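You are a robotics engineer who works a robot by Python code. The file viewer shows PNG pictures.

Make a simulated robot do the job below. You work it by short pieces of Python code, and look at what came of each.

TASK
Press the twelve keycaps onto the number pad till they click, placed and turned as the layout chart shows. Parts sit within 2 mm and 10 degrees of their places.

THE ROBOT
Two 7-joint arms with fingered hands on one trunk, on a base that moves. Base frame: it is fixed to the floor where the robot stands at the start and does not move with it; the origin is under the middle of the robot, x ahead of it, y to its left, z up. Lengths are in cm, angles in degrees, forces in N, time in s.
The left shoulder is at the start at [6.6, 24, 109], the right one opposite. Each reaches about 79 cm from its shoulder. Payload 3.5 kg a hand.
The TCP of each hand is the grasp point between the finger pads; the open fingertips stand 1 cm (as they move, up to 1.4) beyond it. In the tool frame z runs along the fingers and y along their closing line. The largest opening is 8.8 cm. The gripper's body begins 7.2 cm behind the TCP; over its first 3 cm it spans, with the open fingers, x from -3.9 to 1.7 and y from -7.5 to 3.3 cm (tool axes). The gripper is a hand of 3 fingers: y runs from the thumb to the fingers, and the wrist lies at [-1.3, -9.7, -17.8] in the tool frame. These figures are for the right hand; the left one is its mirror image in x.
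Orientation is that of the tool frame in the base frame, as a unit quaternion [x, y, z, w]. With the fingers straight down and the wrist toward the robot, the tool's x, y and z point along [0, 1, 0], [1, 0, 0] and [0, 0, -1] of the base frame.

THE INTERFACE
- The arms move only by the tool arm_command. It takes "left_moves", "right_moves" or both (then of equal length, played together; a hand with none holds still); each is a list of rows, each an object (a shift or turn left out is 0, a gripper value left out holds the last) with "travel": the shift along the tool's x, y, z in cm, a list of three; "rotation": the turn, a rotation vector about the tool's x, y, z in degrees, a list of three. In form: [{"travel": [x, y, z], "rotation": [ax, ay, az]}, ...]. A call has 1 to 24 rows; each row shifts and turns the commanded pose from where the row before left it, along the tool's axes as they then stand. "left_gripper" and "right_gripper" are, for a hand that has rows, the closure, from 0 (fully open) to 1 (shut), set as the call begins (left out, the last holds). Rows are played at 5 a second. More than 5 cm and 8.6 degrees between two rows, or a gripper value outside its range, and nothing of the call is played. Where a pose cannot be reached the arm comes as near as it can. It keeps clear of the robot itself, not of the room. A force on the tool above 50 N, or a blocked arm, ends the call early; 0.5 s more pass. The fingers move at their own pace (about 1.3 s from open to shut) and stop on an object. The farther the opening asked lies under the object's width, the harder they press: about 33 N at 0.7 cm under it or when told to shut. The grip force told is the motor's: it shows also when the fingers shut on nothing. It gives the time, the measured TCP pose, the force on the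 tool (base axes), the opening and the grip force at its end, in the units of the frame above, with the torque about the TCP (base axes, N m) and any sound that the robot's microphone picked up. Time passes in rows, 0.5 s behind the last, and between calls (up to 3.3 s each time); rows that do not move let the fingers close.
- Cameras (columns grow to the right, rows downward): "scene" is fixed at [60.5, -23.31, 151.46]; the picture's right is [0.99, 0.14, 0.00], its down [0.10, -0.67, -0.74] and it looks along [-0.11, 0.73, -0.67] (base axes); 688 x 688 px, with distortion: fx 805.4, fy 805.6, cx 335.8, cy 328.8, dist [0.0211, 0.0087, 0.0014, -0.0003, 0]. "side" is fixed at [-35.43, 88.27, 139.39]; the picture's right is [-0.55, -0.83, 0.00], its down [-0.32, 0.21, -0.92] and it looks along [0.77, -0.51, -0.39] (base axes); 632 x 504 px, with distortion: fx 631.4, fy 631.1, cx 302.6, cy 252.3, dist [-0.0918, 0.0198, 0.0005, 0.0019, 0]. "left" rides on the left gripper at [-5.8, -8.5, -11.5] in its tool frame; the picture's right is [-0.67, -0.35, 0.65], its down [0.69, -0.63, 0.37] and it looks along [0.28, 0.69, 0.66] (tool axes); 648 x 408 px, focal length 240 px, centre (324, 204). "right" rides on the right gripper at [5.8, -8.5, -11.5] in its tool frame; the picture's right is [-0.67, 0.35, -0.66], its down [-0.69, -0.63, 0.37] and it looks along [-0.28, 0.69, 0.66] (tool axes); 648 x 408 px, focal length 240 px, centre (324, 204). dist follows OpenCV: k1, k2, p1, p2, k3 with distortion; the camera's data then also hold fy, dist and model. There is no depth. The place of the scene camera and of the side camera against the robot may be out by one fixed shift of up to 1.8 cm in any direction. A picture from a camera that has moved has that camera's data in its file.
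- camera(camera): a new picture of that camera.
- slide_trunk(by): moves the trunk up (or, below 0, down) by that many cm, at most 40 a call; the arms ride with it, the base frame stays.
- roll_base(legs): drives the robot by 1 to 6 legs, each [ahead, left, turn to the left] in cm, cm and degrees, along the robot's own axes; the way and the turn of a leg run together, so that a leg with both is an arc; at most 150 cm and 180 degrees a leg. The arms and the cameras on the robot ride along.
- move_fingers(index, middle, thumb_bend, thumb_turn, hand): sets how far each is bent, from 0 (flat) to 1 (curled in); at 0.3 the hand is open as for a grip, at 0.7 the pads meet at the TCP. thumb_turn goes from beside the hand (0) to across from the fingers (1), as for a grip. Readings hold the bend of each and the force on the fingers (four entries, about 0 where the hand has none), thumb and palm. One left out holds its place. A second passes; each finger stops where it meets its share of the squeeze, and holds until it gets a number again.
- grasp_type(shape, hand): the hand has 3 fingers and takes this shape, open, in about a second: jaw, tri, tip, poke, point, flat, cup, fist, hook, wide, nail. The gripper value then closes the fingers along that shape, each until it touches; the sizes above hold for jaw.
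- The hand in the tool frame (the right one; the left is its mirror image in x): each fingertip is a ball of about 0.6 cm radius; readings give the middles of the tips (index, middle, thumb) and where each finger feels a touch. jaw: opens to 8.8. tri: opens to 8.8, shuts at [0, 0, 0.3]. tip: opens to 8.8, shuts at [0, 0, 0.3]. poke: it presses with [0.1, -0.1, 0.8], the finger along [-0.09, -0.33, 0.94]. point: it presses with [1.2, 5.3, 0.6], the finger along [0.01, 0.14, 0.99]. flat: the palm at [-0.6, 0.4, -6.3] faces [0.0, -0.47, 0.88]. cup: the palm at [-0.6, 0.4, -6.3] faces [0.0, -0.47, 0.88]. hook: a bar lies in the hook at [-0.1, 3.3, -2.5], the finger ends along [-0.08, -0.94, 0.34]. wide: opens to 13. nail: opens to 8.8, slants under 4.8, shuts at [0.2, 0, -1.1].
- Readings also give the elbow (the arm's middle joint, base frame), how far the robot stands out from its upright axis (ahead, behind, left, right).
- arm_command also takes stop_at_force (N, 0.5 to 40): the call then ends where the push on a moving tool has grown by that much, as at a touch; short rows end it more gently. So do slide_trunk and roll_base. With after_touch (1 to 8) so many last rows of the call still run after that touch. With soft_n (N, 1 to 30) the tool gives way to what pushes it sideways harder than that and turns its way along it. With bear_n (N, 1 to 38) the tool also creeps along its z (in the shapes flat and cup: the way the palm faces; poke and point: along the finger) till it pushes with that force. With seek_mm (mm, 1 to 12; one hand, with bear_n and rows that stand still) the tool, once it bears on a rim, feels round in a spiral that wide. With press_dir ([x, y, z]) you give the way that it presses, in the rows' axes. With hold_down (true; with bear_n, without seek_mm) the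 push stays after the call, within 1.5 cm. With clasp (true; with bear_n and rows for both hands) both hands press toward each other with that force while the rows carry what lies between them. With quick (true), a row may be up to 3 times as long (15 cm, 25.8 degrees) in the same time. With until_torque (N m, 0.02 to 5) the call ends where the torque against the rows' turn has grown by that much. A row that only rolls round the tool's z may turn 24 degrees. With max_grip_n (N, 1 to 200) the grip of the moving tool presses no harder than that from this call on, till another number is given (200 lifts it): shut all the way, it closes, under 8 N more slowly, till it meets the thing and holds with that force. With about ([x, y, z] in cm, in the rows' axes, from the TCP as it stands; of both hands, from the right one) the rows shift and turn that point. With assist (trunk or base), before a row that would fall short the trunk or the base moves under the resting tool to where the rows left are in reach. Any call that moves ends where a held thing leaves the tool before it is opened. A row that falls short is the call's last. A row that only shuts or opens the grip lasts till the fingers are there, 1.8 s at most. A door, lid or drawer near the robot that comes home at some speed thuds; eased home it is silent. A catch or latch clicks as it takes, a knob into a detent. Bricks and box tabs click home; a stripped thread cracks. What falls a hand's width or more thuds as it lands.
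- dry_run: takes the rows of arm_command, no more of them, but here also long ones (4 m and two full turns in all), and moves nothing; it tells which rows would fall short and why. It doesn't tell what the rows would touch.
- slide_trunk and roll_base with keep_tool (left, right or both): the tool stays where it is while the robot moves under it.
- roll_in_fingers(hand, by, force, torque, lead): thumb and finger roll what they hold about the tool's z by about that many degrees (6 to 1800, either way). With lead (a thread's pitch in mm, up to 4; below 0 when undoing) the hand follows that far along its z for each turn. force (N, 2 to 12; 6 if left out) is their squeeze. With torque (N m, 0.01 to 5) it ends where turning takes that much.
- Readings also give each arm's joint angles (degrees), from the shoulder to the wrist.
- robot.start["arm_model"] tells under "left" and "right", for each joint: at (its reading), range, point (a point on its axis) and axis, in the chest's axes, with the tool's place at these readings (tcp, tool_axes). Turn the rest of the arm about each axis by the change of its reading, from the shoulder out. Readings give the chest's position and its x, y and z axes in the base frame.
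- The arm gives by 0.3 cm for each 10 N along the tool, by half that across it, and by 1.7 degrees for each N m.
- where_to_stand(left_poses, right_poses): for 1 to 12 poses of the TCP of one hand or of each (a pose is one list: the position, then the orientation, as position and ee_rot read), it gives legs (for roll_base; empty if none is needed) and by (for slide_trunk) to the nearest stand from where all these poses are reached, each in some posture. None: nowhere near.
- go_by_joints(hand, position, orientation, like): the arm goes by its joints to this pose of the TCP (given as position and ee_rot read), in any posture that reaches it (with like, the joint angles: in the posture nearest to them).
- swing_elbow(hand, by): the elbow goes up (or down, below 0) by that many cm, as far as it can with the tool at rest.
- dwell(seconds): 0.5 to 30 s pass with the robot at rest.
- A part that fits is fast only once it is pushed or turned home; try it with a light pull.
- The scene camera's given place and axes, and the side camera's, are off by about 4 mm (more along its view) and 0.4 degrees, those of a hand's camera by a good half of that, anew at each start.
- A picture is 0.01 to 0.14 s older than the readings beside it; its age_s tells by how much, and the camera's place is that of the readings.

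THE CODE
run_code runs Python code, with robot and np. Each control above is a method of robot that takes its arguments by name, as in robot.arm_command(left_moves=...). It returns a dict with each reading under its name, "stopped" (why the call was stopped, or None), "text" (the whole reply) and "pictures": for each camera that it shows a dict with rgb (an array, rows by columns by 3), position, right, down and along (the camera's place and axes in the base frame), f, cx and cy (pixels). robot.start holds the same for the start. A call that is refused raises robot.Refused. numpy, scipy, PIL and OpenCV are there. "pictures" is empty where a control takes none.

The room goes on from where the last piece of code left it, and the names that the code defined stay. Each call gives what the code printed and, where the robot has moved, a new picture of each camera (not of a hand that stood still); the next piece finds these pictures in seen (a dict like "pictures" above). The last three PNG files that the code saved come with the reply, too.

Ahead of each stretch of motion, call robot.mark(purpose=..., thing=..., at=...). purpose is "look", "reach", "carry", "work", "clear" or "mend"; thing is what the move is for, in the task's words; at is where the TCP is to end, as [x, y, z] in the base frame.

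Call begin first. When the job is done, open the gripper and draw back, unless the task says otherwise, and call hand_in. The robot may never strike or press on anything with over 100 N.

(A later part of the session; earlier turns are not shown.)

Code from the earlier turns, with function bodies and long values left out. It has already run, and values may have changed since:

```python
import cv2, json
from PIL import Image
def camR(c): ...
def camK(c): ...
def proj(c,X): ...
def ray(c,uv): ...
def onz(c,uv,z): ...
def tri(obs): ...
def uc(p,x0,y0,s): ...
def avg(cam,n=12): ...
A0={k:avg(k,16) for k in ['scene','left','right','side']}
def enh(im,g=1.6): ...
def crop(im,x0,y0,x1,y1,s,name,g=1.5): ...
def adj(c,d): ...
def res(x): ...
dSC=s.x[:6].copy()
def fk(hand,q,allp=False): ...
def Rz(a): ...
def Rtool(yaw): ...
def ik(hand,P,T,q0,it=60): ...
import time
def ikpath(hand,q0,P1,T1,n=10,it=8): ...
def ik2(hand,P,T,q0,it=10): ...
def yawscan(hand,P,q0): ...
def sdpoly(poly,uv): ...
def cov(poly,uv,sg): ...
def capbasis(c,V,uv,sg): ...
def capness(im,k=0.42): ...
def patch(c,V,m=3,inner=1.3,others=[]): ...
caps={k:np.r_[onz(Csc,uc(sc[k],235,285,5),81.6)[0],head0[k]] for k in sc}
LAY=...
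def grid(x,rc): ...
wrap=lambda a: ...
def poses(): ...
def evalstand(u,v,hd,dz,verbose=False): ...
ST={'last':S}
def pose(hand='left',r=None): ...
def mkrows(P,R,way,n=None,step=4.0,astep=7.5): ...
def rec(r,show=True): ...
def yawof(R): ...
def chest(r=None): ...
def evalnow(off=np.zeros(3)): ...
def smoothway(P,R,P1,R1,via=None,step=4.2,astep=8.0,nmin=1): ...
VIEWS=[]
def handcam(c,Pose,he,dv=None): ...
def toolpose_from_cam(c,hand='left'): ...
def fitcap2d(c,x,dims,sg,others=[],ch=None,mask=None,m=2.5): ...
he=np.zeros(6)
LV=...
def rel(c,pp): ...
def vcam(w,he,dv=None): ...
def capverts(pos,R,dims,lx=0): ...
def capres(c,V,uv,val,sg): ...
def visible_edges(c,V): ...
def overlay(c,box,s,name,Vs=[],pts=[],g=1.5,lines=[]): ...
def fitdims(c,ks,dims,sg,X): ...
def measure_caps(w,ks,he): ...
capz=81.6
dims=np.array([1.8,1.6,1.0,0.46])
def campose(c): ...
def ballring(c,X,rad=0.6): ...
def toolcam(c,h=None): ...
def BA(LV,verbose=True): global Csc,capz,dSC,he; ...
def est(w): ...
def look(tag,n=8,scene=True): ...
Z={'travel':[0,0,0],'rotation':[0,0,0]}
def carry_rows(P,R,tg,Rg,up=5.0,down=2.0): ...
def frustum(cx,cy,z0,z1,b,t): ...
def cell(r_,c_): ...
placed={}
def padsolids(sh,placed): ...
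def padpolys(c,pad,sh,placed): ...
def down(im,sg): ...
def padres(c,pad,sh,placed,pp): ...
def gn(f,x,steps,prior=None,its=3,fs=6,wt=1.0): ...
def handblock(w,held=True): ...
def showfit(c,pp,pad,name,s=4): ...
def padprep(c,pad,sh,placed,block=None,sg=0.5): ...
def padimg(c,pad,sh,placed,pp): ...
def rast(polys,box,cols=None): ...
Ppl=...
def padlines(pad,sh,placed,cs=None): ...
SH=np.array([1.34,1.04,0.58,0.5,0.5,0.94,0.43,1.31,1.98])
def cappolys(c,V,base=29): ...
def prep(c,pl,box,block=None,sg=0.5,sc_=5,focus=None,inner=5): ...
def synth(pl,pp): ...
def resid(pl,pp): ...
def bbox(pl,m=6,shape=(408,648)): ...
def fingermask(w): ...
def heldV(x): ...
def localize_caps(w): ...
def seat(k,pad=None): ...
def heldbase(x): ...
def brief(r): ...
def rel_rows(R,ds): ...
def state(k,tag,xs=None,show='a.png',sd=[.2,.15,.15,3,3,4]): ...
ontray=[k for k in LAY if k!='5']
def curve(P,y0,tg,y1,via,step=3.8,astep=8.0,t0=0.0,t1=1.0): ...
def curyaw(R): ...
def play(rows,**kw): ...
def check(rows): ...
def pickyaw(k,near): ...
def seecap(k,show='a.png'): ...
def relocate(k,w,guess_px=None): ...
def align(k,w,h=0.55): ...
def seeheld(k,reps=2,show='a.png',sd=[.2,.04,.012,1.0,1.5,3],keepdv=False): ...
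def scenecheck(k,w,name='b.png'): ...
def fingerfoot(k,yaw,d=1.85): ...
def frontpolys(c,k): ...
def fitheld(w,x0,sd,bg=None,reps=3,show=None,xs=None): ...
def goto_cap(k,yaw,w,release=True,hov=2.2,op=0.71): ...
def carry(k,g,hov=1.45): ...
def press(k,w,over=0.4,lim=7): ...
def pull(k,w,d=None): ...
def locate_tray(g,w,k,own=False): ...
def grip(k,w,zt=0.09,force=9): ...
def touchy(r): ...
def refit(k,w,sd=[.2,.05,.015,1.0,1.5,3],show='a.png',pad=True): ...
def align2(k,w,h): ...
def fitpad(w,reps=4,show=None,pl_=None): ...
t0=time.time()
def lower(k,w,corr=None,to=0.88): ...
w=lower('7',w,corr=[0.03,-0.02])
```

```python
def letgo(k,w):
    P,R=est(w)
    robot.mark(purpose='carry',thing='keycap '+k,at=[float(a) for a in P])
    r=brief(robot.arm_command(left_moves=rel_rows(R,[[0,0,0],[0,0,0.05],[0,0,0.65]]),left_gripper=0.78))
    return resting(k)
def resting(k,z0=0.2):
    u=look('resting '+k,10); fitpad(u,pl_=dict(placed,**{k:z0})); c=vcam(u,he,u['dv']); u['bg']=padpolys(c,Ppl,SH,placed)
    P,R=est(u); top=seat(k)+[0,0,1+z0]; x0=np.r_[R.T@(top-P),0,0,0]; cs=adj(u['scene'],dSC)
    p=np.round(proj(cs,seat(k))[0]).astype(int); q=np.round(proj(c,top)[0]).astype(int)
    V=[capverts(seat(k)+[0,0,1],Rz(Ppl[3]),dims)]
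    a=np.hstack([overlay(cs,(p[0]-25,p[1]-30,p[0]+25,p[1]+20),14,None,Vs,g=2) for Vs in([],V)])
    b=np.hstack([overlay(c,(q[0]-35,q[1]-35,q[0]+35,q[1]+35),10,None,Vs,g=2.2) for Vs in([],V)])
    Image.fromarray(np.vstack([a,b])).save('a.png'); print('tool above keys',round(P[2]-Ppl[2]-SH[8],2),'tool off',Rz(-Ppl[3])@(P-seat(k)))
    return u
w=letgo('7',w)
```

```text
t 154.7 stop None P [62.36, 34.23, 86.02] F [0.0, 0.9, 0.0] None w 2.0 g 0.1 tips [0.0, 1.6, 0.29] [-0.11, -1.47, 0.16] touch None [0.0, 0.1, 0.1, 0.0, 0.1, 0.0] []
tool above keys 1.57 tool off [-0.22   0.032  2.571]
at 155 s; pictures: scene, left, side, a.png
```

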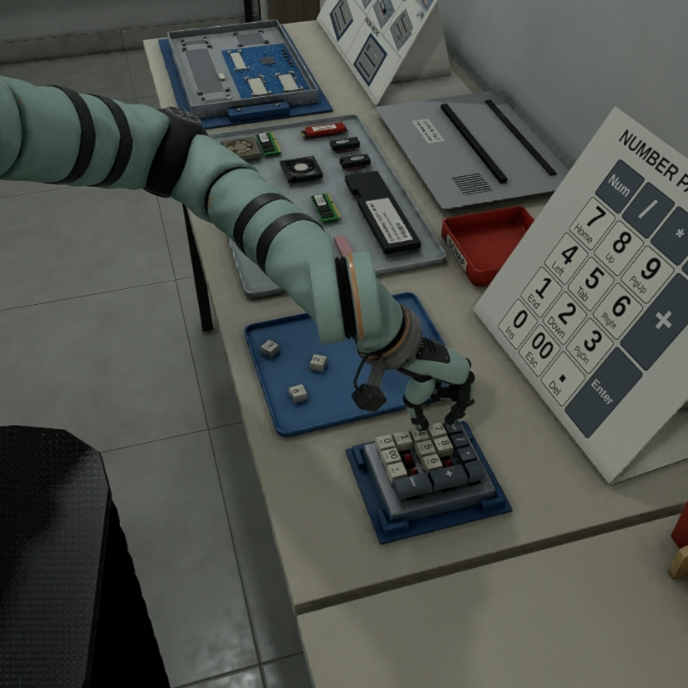

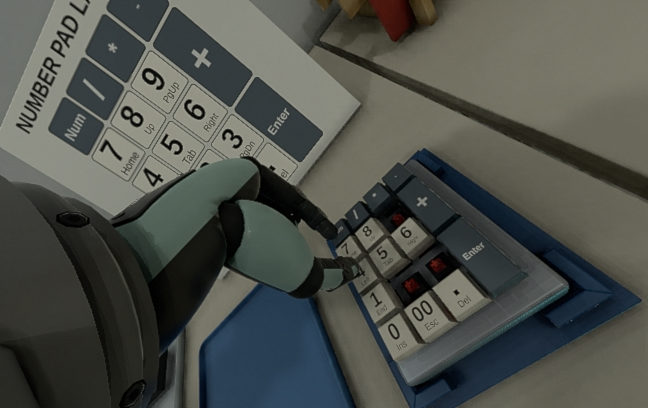

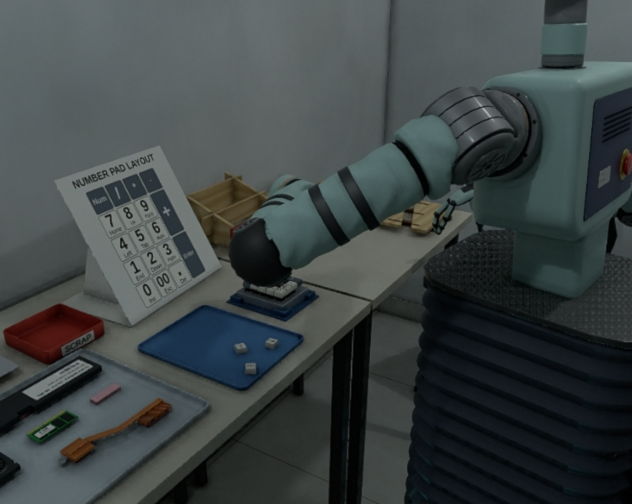

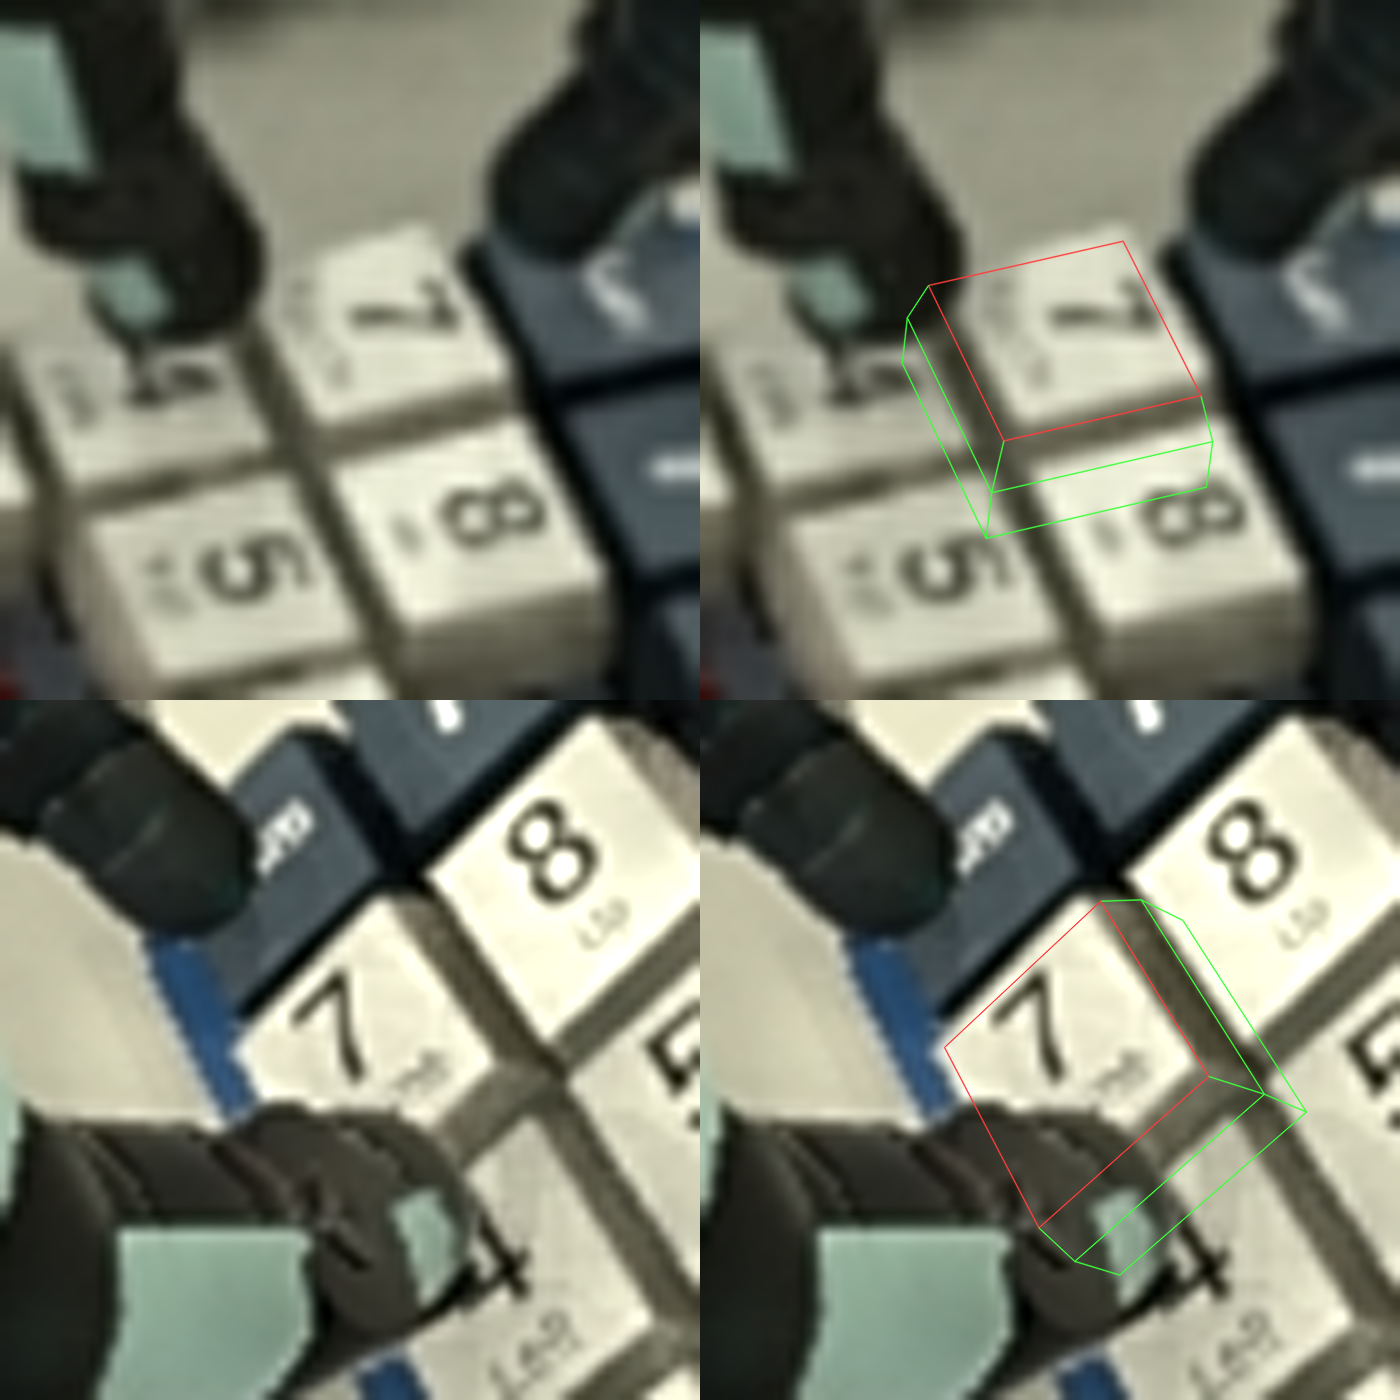

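```python
def tap(k,w,lim=7):
    P,R=est(w); keyz=Ppl[2]+SH[8]; tg=np.r_[(seat(k)-R@[0,-0.1,0])[:2],keyz+1.45]
    robot.mark(purpose='work',thing='keycap '+k,at=[float(tg[0]),float(tg[1]),float(keyz+0.9)])
    r=brief(robot.arm_command(left_moves=rel_rows(R,[(tg-P)/2]*2),left_gripper=1.0))
    r=brief(robot.arm_command(left_moves=rel_rows(R,[[0,0,-0.16]]*6+[[0,0,0]]*2),stop_at_force=lim))
    ST['snap']='heard: snap' in r['text'] or 'click' in r['text']
    return resting(k,0.0)
w=tap('7',w)
```

```text
t 155.6 stop None P [62.71, 34.33, 85.91] F [-0.3, -0.1, 1.1] None w 0.18 g 0.1 tips [-0.08, 0.72, 0.44] [0.04, -0.71, 0.28] touch None [0.1, 0.0, 0.1, 0.0, 0.1, 0.0] []
t 157.4 stop stopped in row 7 (left hand): the force on the tool changed by as much as was asked; the commanded pose now lies on the row's line, as far along as the tool got P [62.82, 34.25, 85.38] F [0.5, -0.4, 2.8] None w 0.01 g 8.8 tips [-0.21, 0.18, 0.26] [0.22, -0.49, 0.34] touch None [0.0, 0.1, 0.1, 0.0, 0.1, 0.0] ['heard: snap', "stopped in row 7 (left hand): the force on the tool changed by as much as was asked; the commanded pose now lies on the row's line, as far along as the tool got"]
tool above keys 0.96 tool off [ 0.242 -0.083  1.959]
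at 158 s; pictures: scene, left, side, a.png
```

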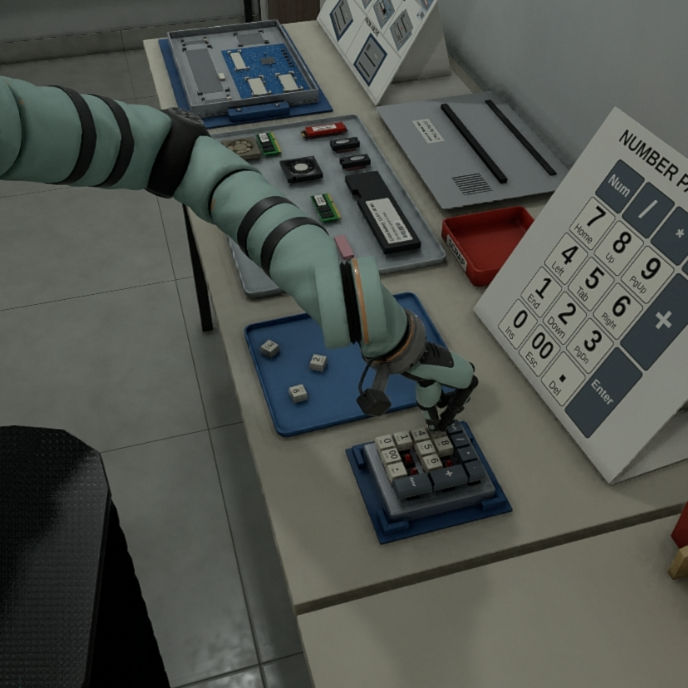

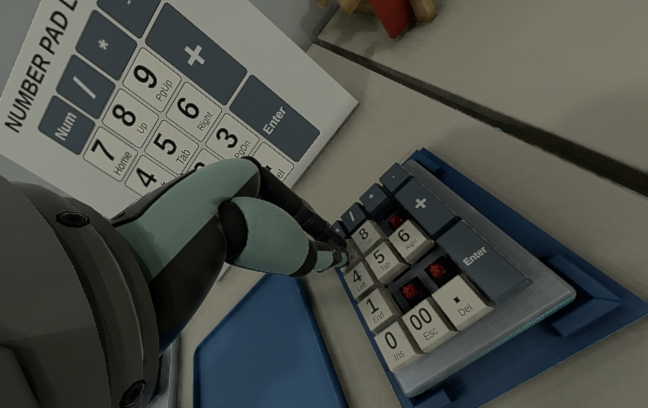

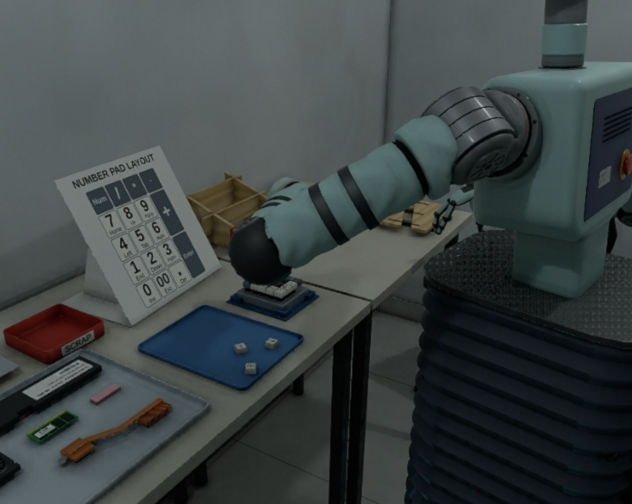

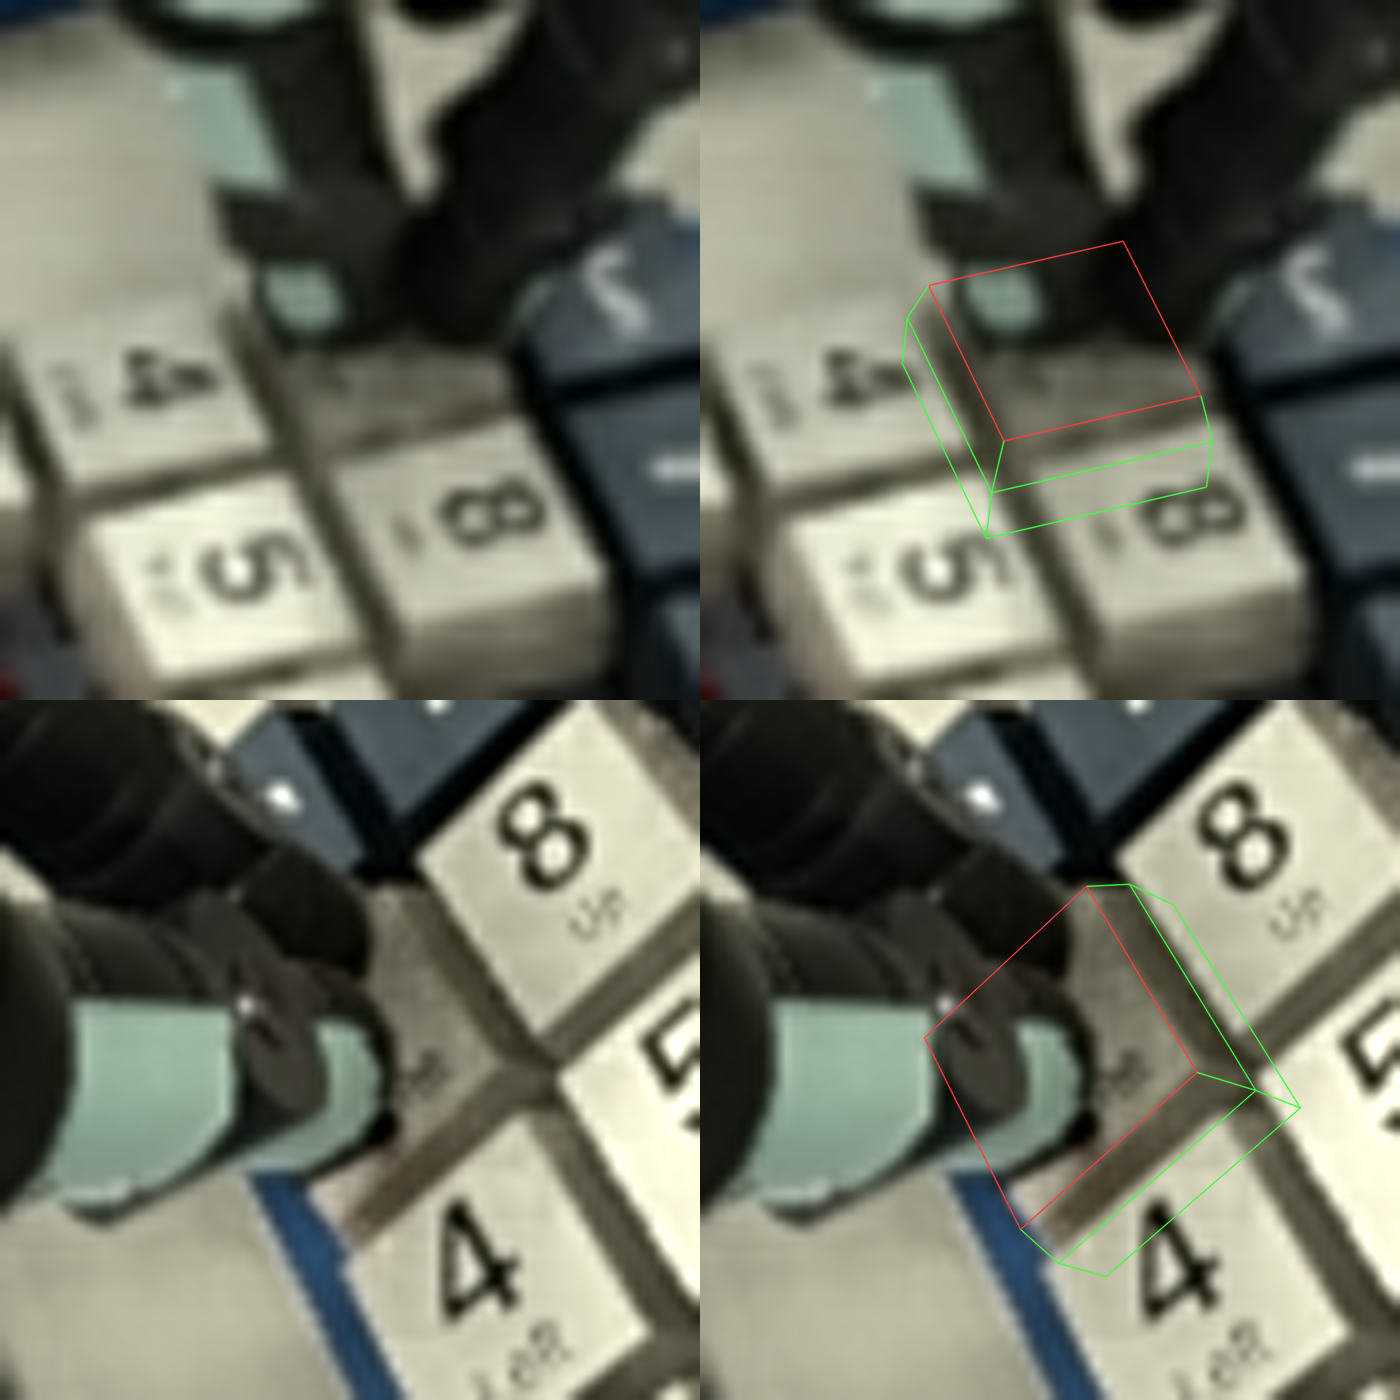

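```python
placed['7']=0.0; ST['done']='7'; W7=w
cs=adj(A0['scene'],dSC); c2=vcam(LV[2],he,LV[2]['dv'])
G=[x for x in VIEWS if x['tag']=='over tray 4'][0]; c3=vcam(G,he,G['dv'])
G=[x for x in VIEWS if x['tag']=='over tray 1'][0]; c4=vcam(G,he,G['dv'])
L=fingerfoot('3',61,1.65)+fingerfoot('3',-29,1.65); ims=[]
for c in (cs,c2,c4):
    q=np.round(proj(c,caps['3'][:3])[0]).astype(int); print(q); q=np.clip(q,36,[c['rgb'].shape[1]-36,c['rgb'].shape[0]-36]); print(q-35)
    ims.append(overlay(c,(q[0]-35,q[1]-35,q[0]+35,q[1]+35),9,None,[capverts(caps['3'][:3],Rz(caps['3'][3]),dims)],lines=L,g=2.2))
Image.fromarray(np.hstack(ims)).save('a.png')
```

```text
[269 345]
[234 310]
[525 330]
[490 295]
[266 372]
[231 337]
at 158 s; pictures: a.png
```

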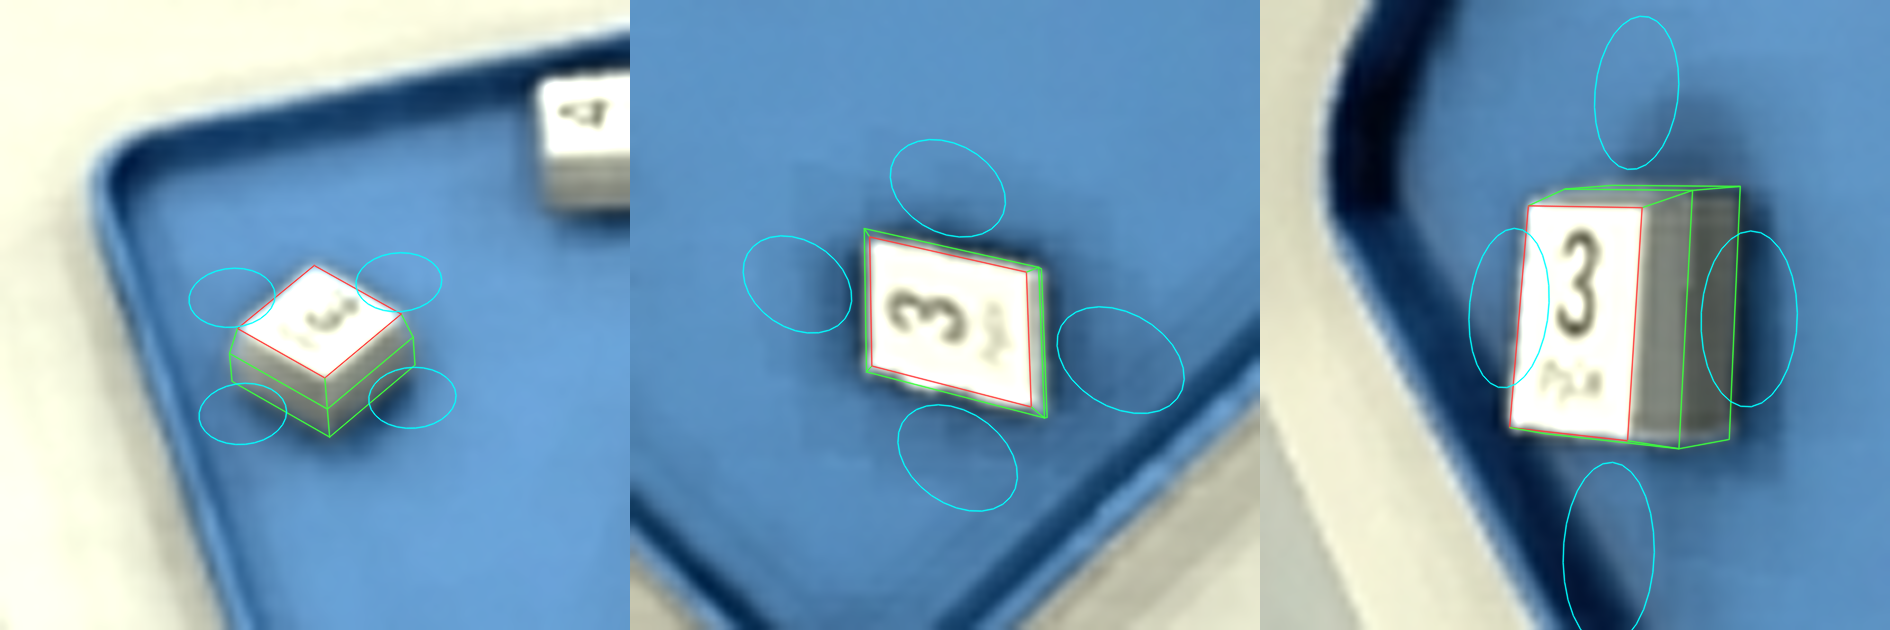

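```python
def leave_and_goto(k,yaw,w,op=0.72,hov=2.2):
    P,R=est(w); y0=curyaw(R); y1=pickyaw(k,yaw); tg=caps[k][:3]+[0,0,hov]
    robot.mark(purpose='clear',thing='keycap '+ST['done'],at=[float(a) for a in P+[0,0,1.2]])
    play(rel_rows(R,[[0,0,1.2]])); P=P+[0,0,1.2]
    rows=mkrows(P,R,curve(P,y0,tg,y1,[P+[0,0,3],tg+[0,0,5]],astep=8.5)); check(rows)
    robot.mark(purpose='reach',thing='keycap '+k,at=[float(a) for a in caps[k][:3]])
    print(len(rows),'rows',round(y0),'->',round(y1)); r=play(rows,left_gripper=op); ST['yaw']=y1; print(r['left_joint angles'])
    w=seecap(k,show='b.png')
    d=onz(vcam(w,he,w['dv']),w['obs'][k][0],capz)[0]-caps[k][:3]
    if np.linalg.norm(d)>0.15: raise RuntimeError('cap not where expected')
    return w
def grip(k,w,zt=0.09,force=9):
    P,R=est(w); y1=pickyaw(k,ST['yaw']); Rg=Rtool(y1); tg=caps[k][:3]-Rg@[0,0.03,zt]
    robot.mark(purpose='reach',thing='keycap '+k,at=[float(a) for a in tg])
    r=play(mkrows(P,R,[(tg+[0,0,0.8],Rg,1),(tg+[0,0,0.2],Rg,1),(tg,Rg,1)]),stop_at_force=4)
    a=look('at '+k,6,scene=False); locate_tray(a,w,k,own=True); P,R=est(a); d=R.T@(caps[k][:3]-P); print('before closing',d,list(a['obs']))
    dz=float(d[2]-0.08) if d[2]>0.15 else 0.0
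    r=play([{'travel':[0,0,dz],'rotation':[0,0,0]}]+[Z]*(4 if dz else 0),left_gripper=1.0,max_grip_n=force)
    g=look('grip '+k,6,scene=False); ontray.remove(k); locate_tray(g,w,k)
    P,R=est(g); x0=np.r_[R.T@(caps[k][:3]-P),0,0,0]; zz=d[2]-dz; x0[2]=0.5*(x0[2]+zz) if len(g['obs'])>1 else zz
    x0[1]=touchy(r); x0[0]=d[0]
    x,e,_=fitheld(g,x0,[.2,.2,.02,1,1,3],reps=5,show='c.png'); ST['x0']=np.r_[x[:2],x0[2],0,0,0]
    print('cap in tool',x0[:3],'seen',x,round(float(e),1),r['left_bend'])
    if not(1.05<r['left_grip_width']<1.8 and r['left_grip_force']>0.6*force): raise RuntimeError('odd grip')
    return g
w=leave_and_goto('3',61,W7); g=grip('3',w); w=carry('3',g,hov=1.6); scenecheck('3',w)
```

```text
t 158.9 stop None P [62.7, 34.33, 86.52] F [0.0, 0.0, -0.5] None w 0.01 g 8.6 tips [-0.21, 0.18, 0.26] [0.13, -0.6, 0.24] touch None [0.0, 0.0, 0.0, 0.0, 0.0, 0.0] []
11 rows 24 -> 61
t 161.6 stop None P [41.4, 47.71, 83.64] F [-0.1, 0.9, -0.4] None w 2.14 g 0.1 tips [0.06, 1.82, 0.27] [0.04, -1.84, 0.39] touch None [0.1, 0.0, 0.1, 0.0, 0.0, 0.1] []
[8.4, 79.0, -45.1, 132.8, 44.4, -96.8, 141.8]
seen ['9', '2', '3'] rms 0.95 dv [-0.037  0.029 -0.149 -0.011  0.001  0.031] own [-0.     0.016  0.   ] -0.5
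t 163.0 stop None P [41.38, 47.59, 81.59] F [-0.6, 0.0, -0.5] None w 2.21 g 0.1 tips [0.06, 1.82, 0.27] [0.04, -1.84, 0.39] touch None [0.1, 0.0, 0.1, 0.1, 0.0, 0.0] []
before closing [ 0.025 -0.074  0.115] ['9', '2', '3']
t 164.3 stop None P [41.37, 47.59, 81.58] F [0.2, -0.2, 0.7] [-0.06, 0.08, 0.18] w 1.5 g 8.4 tips [-0.12, 1.08, 0.32] [-0.03, -1.39, 0.13] touch [[-0.16, 0.82, 0.44], None, [0.03, -0.91, 0.3]] [7.2, 0.1, 0.0, 0.0, 7.3, 0.0] []
cap in tool [ 0.025 -0.045  0.122] seen [-0.026 -0.009  0.127  0.26  -0.829  3.177] 3.2 [0.65, 0.97, 0.63, 1.0]
14 rows 61 -> 24
t 167.5 stop None P [60.46, 29.2, 86.22] F [0.2, 0.0, 0.4] None w 1.27 g 8.5 tips [-0.12, 1.08, 0.32] [-0.03, -1.39, 0.13] touch [[-0.16, 0.7, 0.31], None, [0.01, -0.9, 0.27]] [7.4, 0.0, 0.0, 0.0, 7.4, 0.0] []
[41.7, 44.6, -57.3, 115.8, 51.0, -104.8, 113.8]
dv [ 0.008 -0.042 -0.154  0.017 -0.157  0.196] 5.0 held [-0.087 -0.105  0.125  0.619 -0.632  0.106] 6.6 off [-0.144 -0.201  1.54 ] dyaw 1.3
at 168 s; pictures: scene, left, side, c.png, a.png, b.png
```

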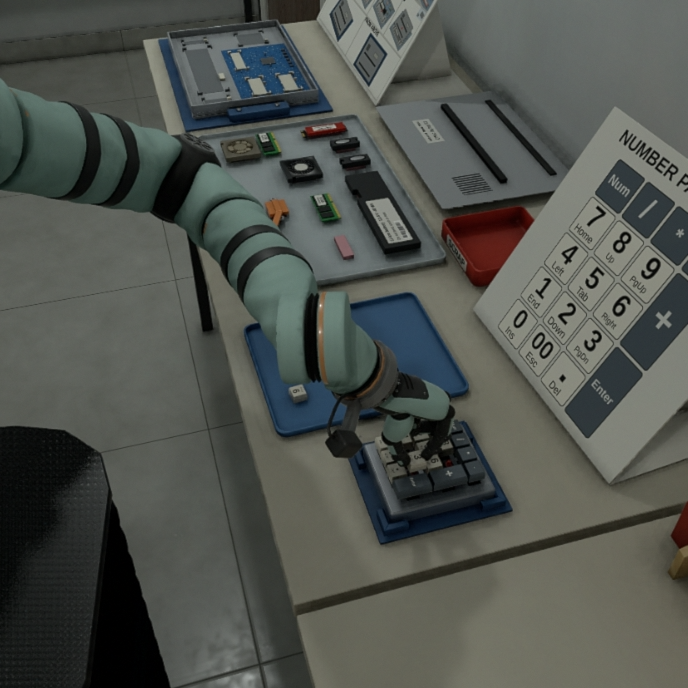

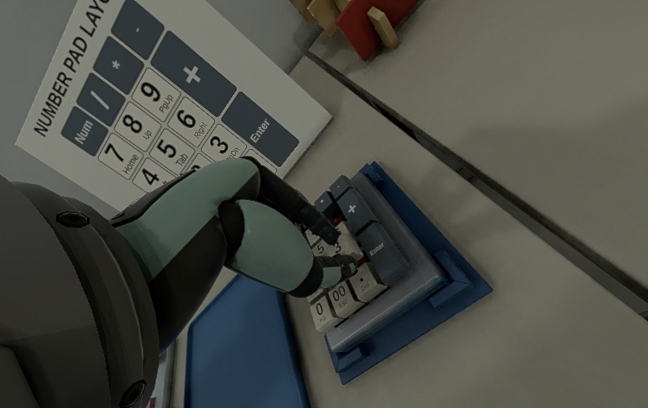

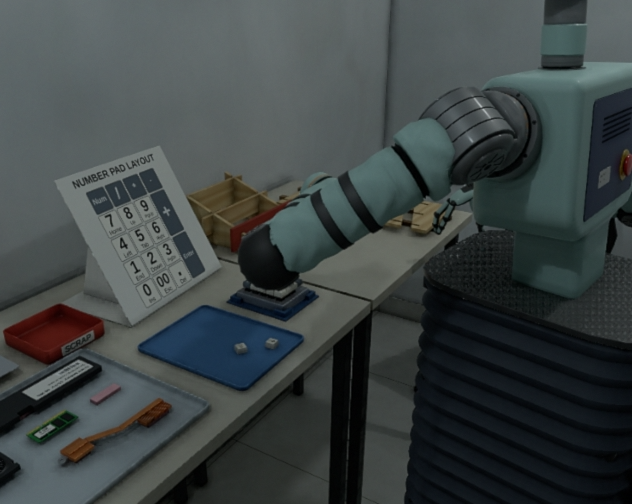

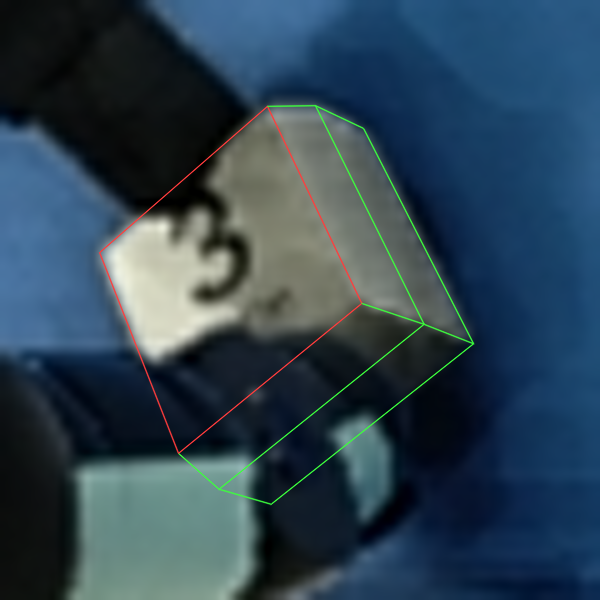

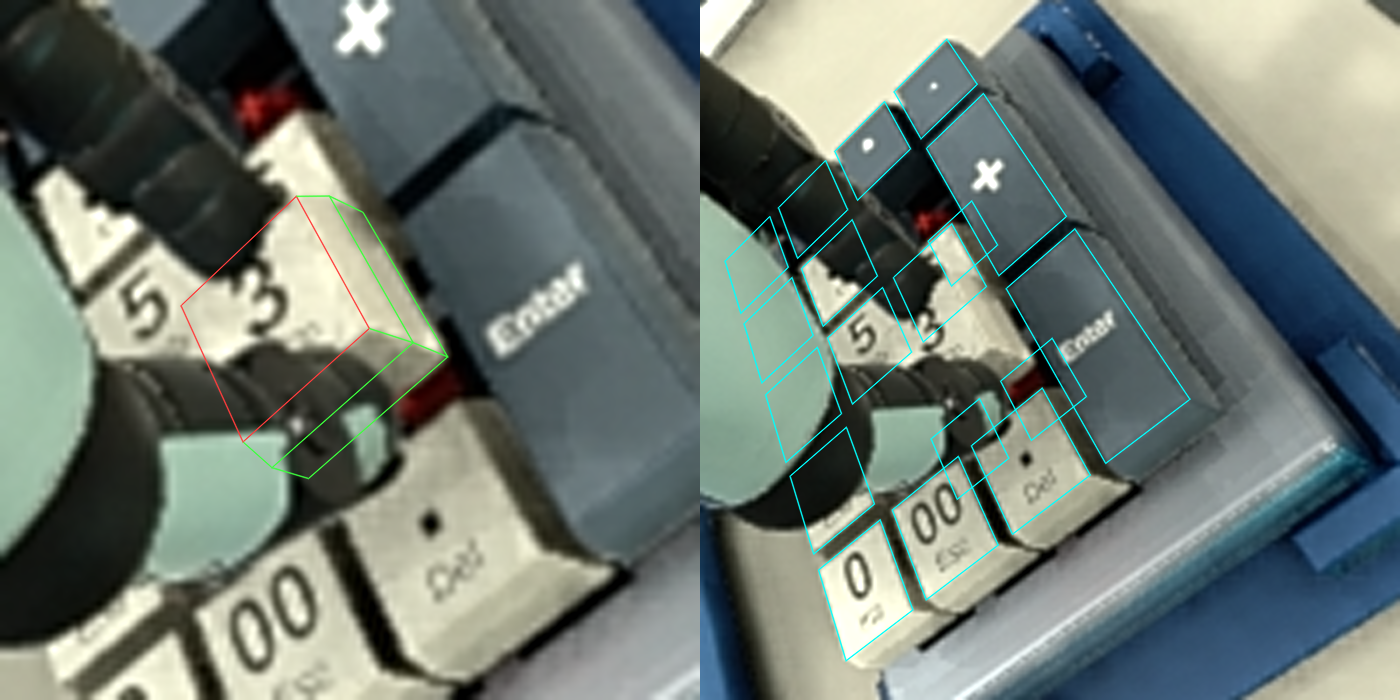

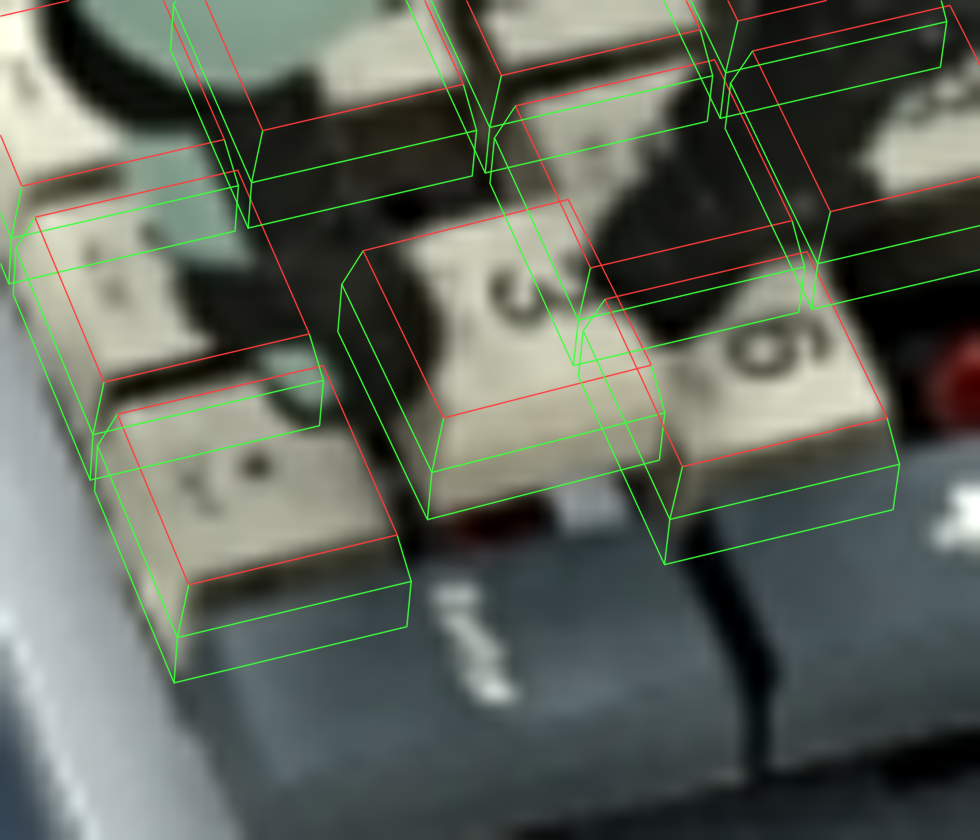

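```python
def scenecheck(k,w,name='b.png'):
    cs=adj(w['scene'],dSC); P,R=est(w); V=heldV(w['x'])@R.T+P; p=np.round(proj(cs,seat(k))[0]).astype(int); box=(p[0]-25,p[1]-32,p[0]+25,p[1]+18)
    Image.fromarray(np.hstack([overlay(cs,box,14,None,Vs,g=2) for Vs in([],[V])])).save(name)
ST['x0'][:2]=w['x'][:2]
w=align2('3',w,1.1)
```

```text
t 168.3 stop None P [60.53, 29.34, 85.58] F [-0.9, -0.1, 0.2] None w 1.27 g 8.8 tips [-0.03, 1.03, 0.36] [-0.03, -1.39, 0.13] touch [[-0.13, 0.73, 0.38], None, [-0.07, -0.83, 0.3]] [7.3, 0.1, 0.0, 0.0, 7.3, 0.1] []
dv [-0.033 -0.21  -0.154 -0.063 -0.212  0.169] 4.8
held [-0.094 -0.11   0.123  0.774 -0.415  0.143] 4.9 off [-0.035  0.023  1.119] dyaw -0.0 tool above keys 1.24
at 168 s; pictures: scene, left, side, a.png, b.png
```

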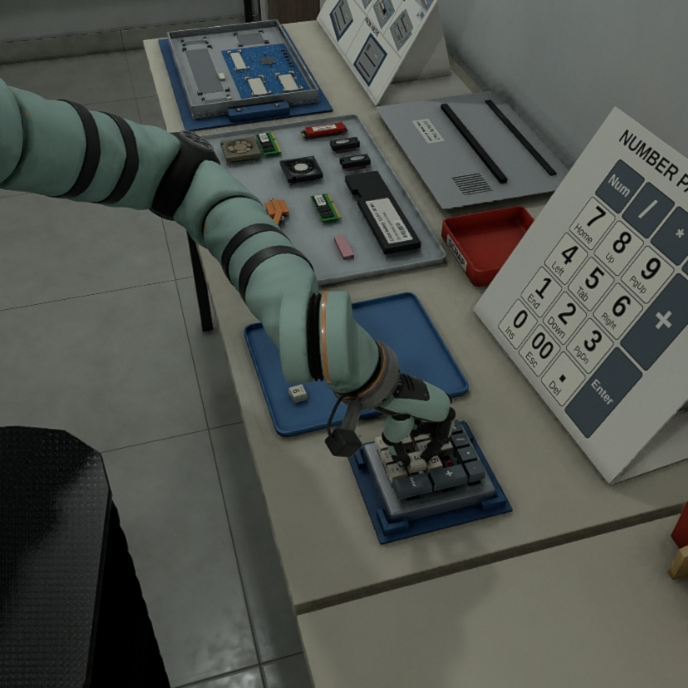

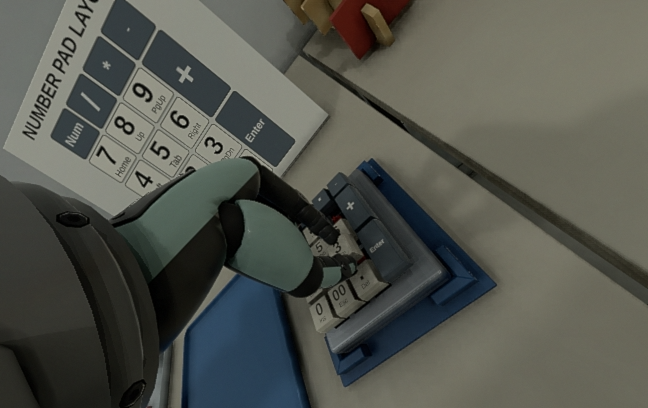

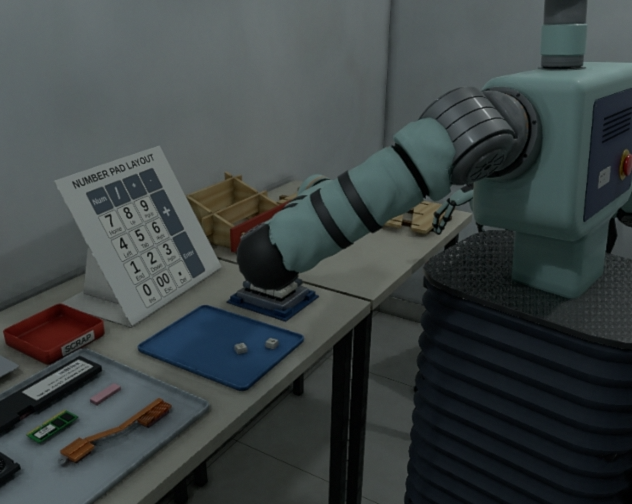

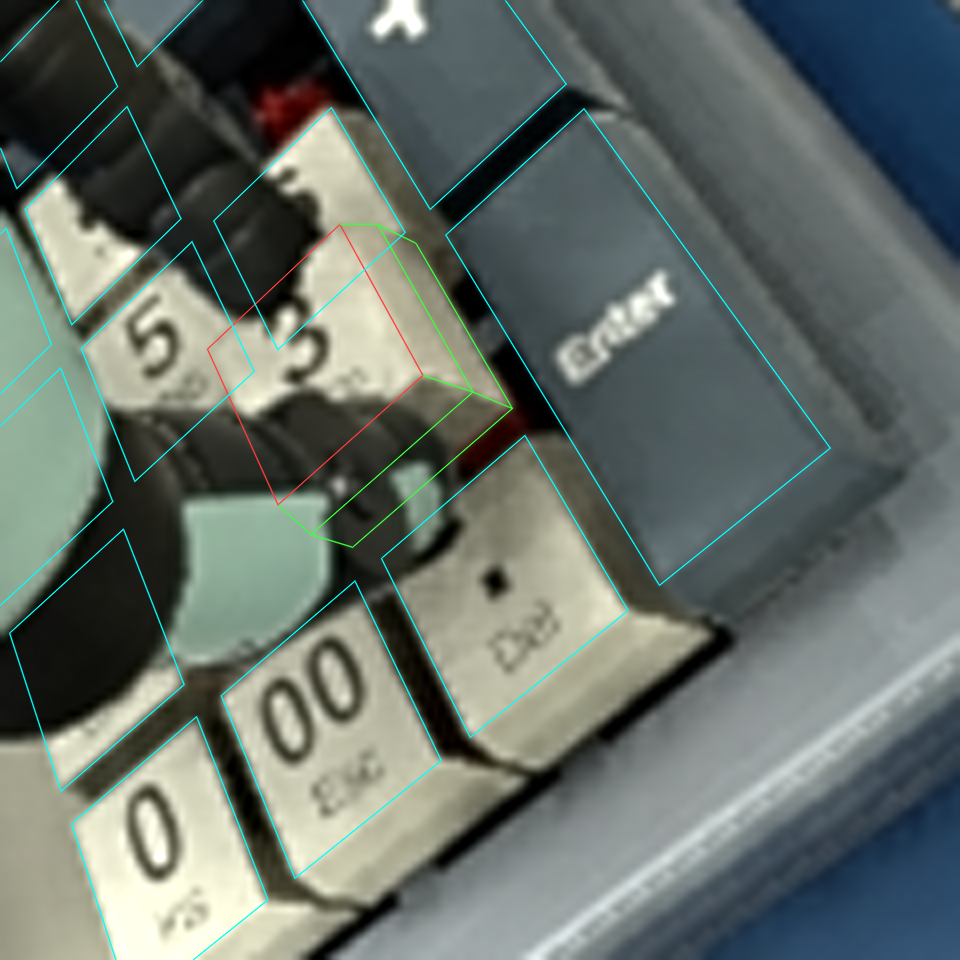

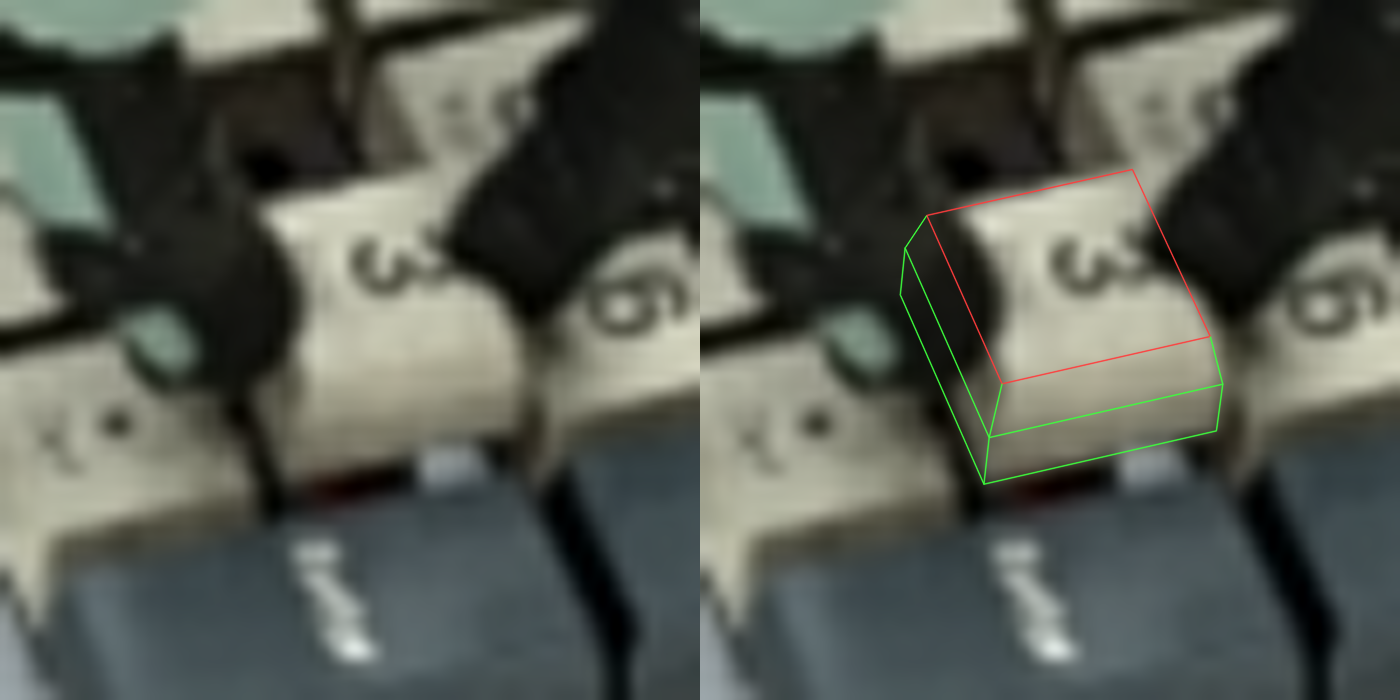

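```python
w=lower('3',w,corr=[0.01,-0.03],to=0.92)
if np.hypot(*w['off'][:2])<0.11: w=letgo('3',w)
```

```text
t 169.4 stop None P [60.69, 29.36, 85.46] F [0.2, -0.3, 0.1] None w 1.27 g 9.0 tips [-0.03, 1.03, 0.36] [-0.03, -1.39, 0.13] touch [[-0.15, 0.69, 0.45], None, [-0.02, -0.92, 0.31]] [7.3, 0.1, 0.1, 0.0, 7.4, 0.1] []
dv [ 0.161 -0.071 -0.054  0.083 -0.199  0.164] 4.8
held [-0.096 -0.117  0.118  1.131 -0.642  0.456] 4.9 off [-0.044 -0.054  0.902] dyaw -0.3 tool above keys 1.02
t 171.0 stop None P [60.64, 29.46, 86.19] F [-0.2, -0.2, -1.2] None w 1.97 g 0.1 tips [0.0, 1.63, 0.4] [0.02, -1.64, 0.24] touch None [0.1, 0.0, 0.0, 0.0, 0.0, 0.0] []
tool above keys 1.63 tool off [0.092 0.064 2.629]
at 171 s; pictures: scene, left, side, b.png, a.png
```

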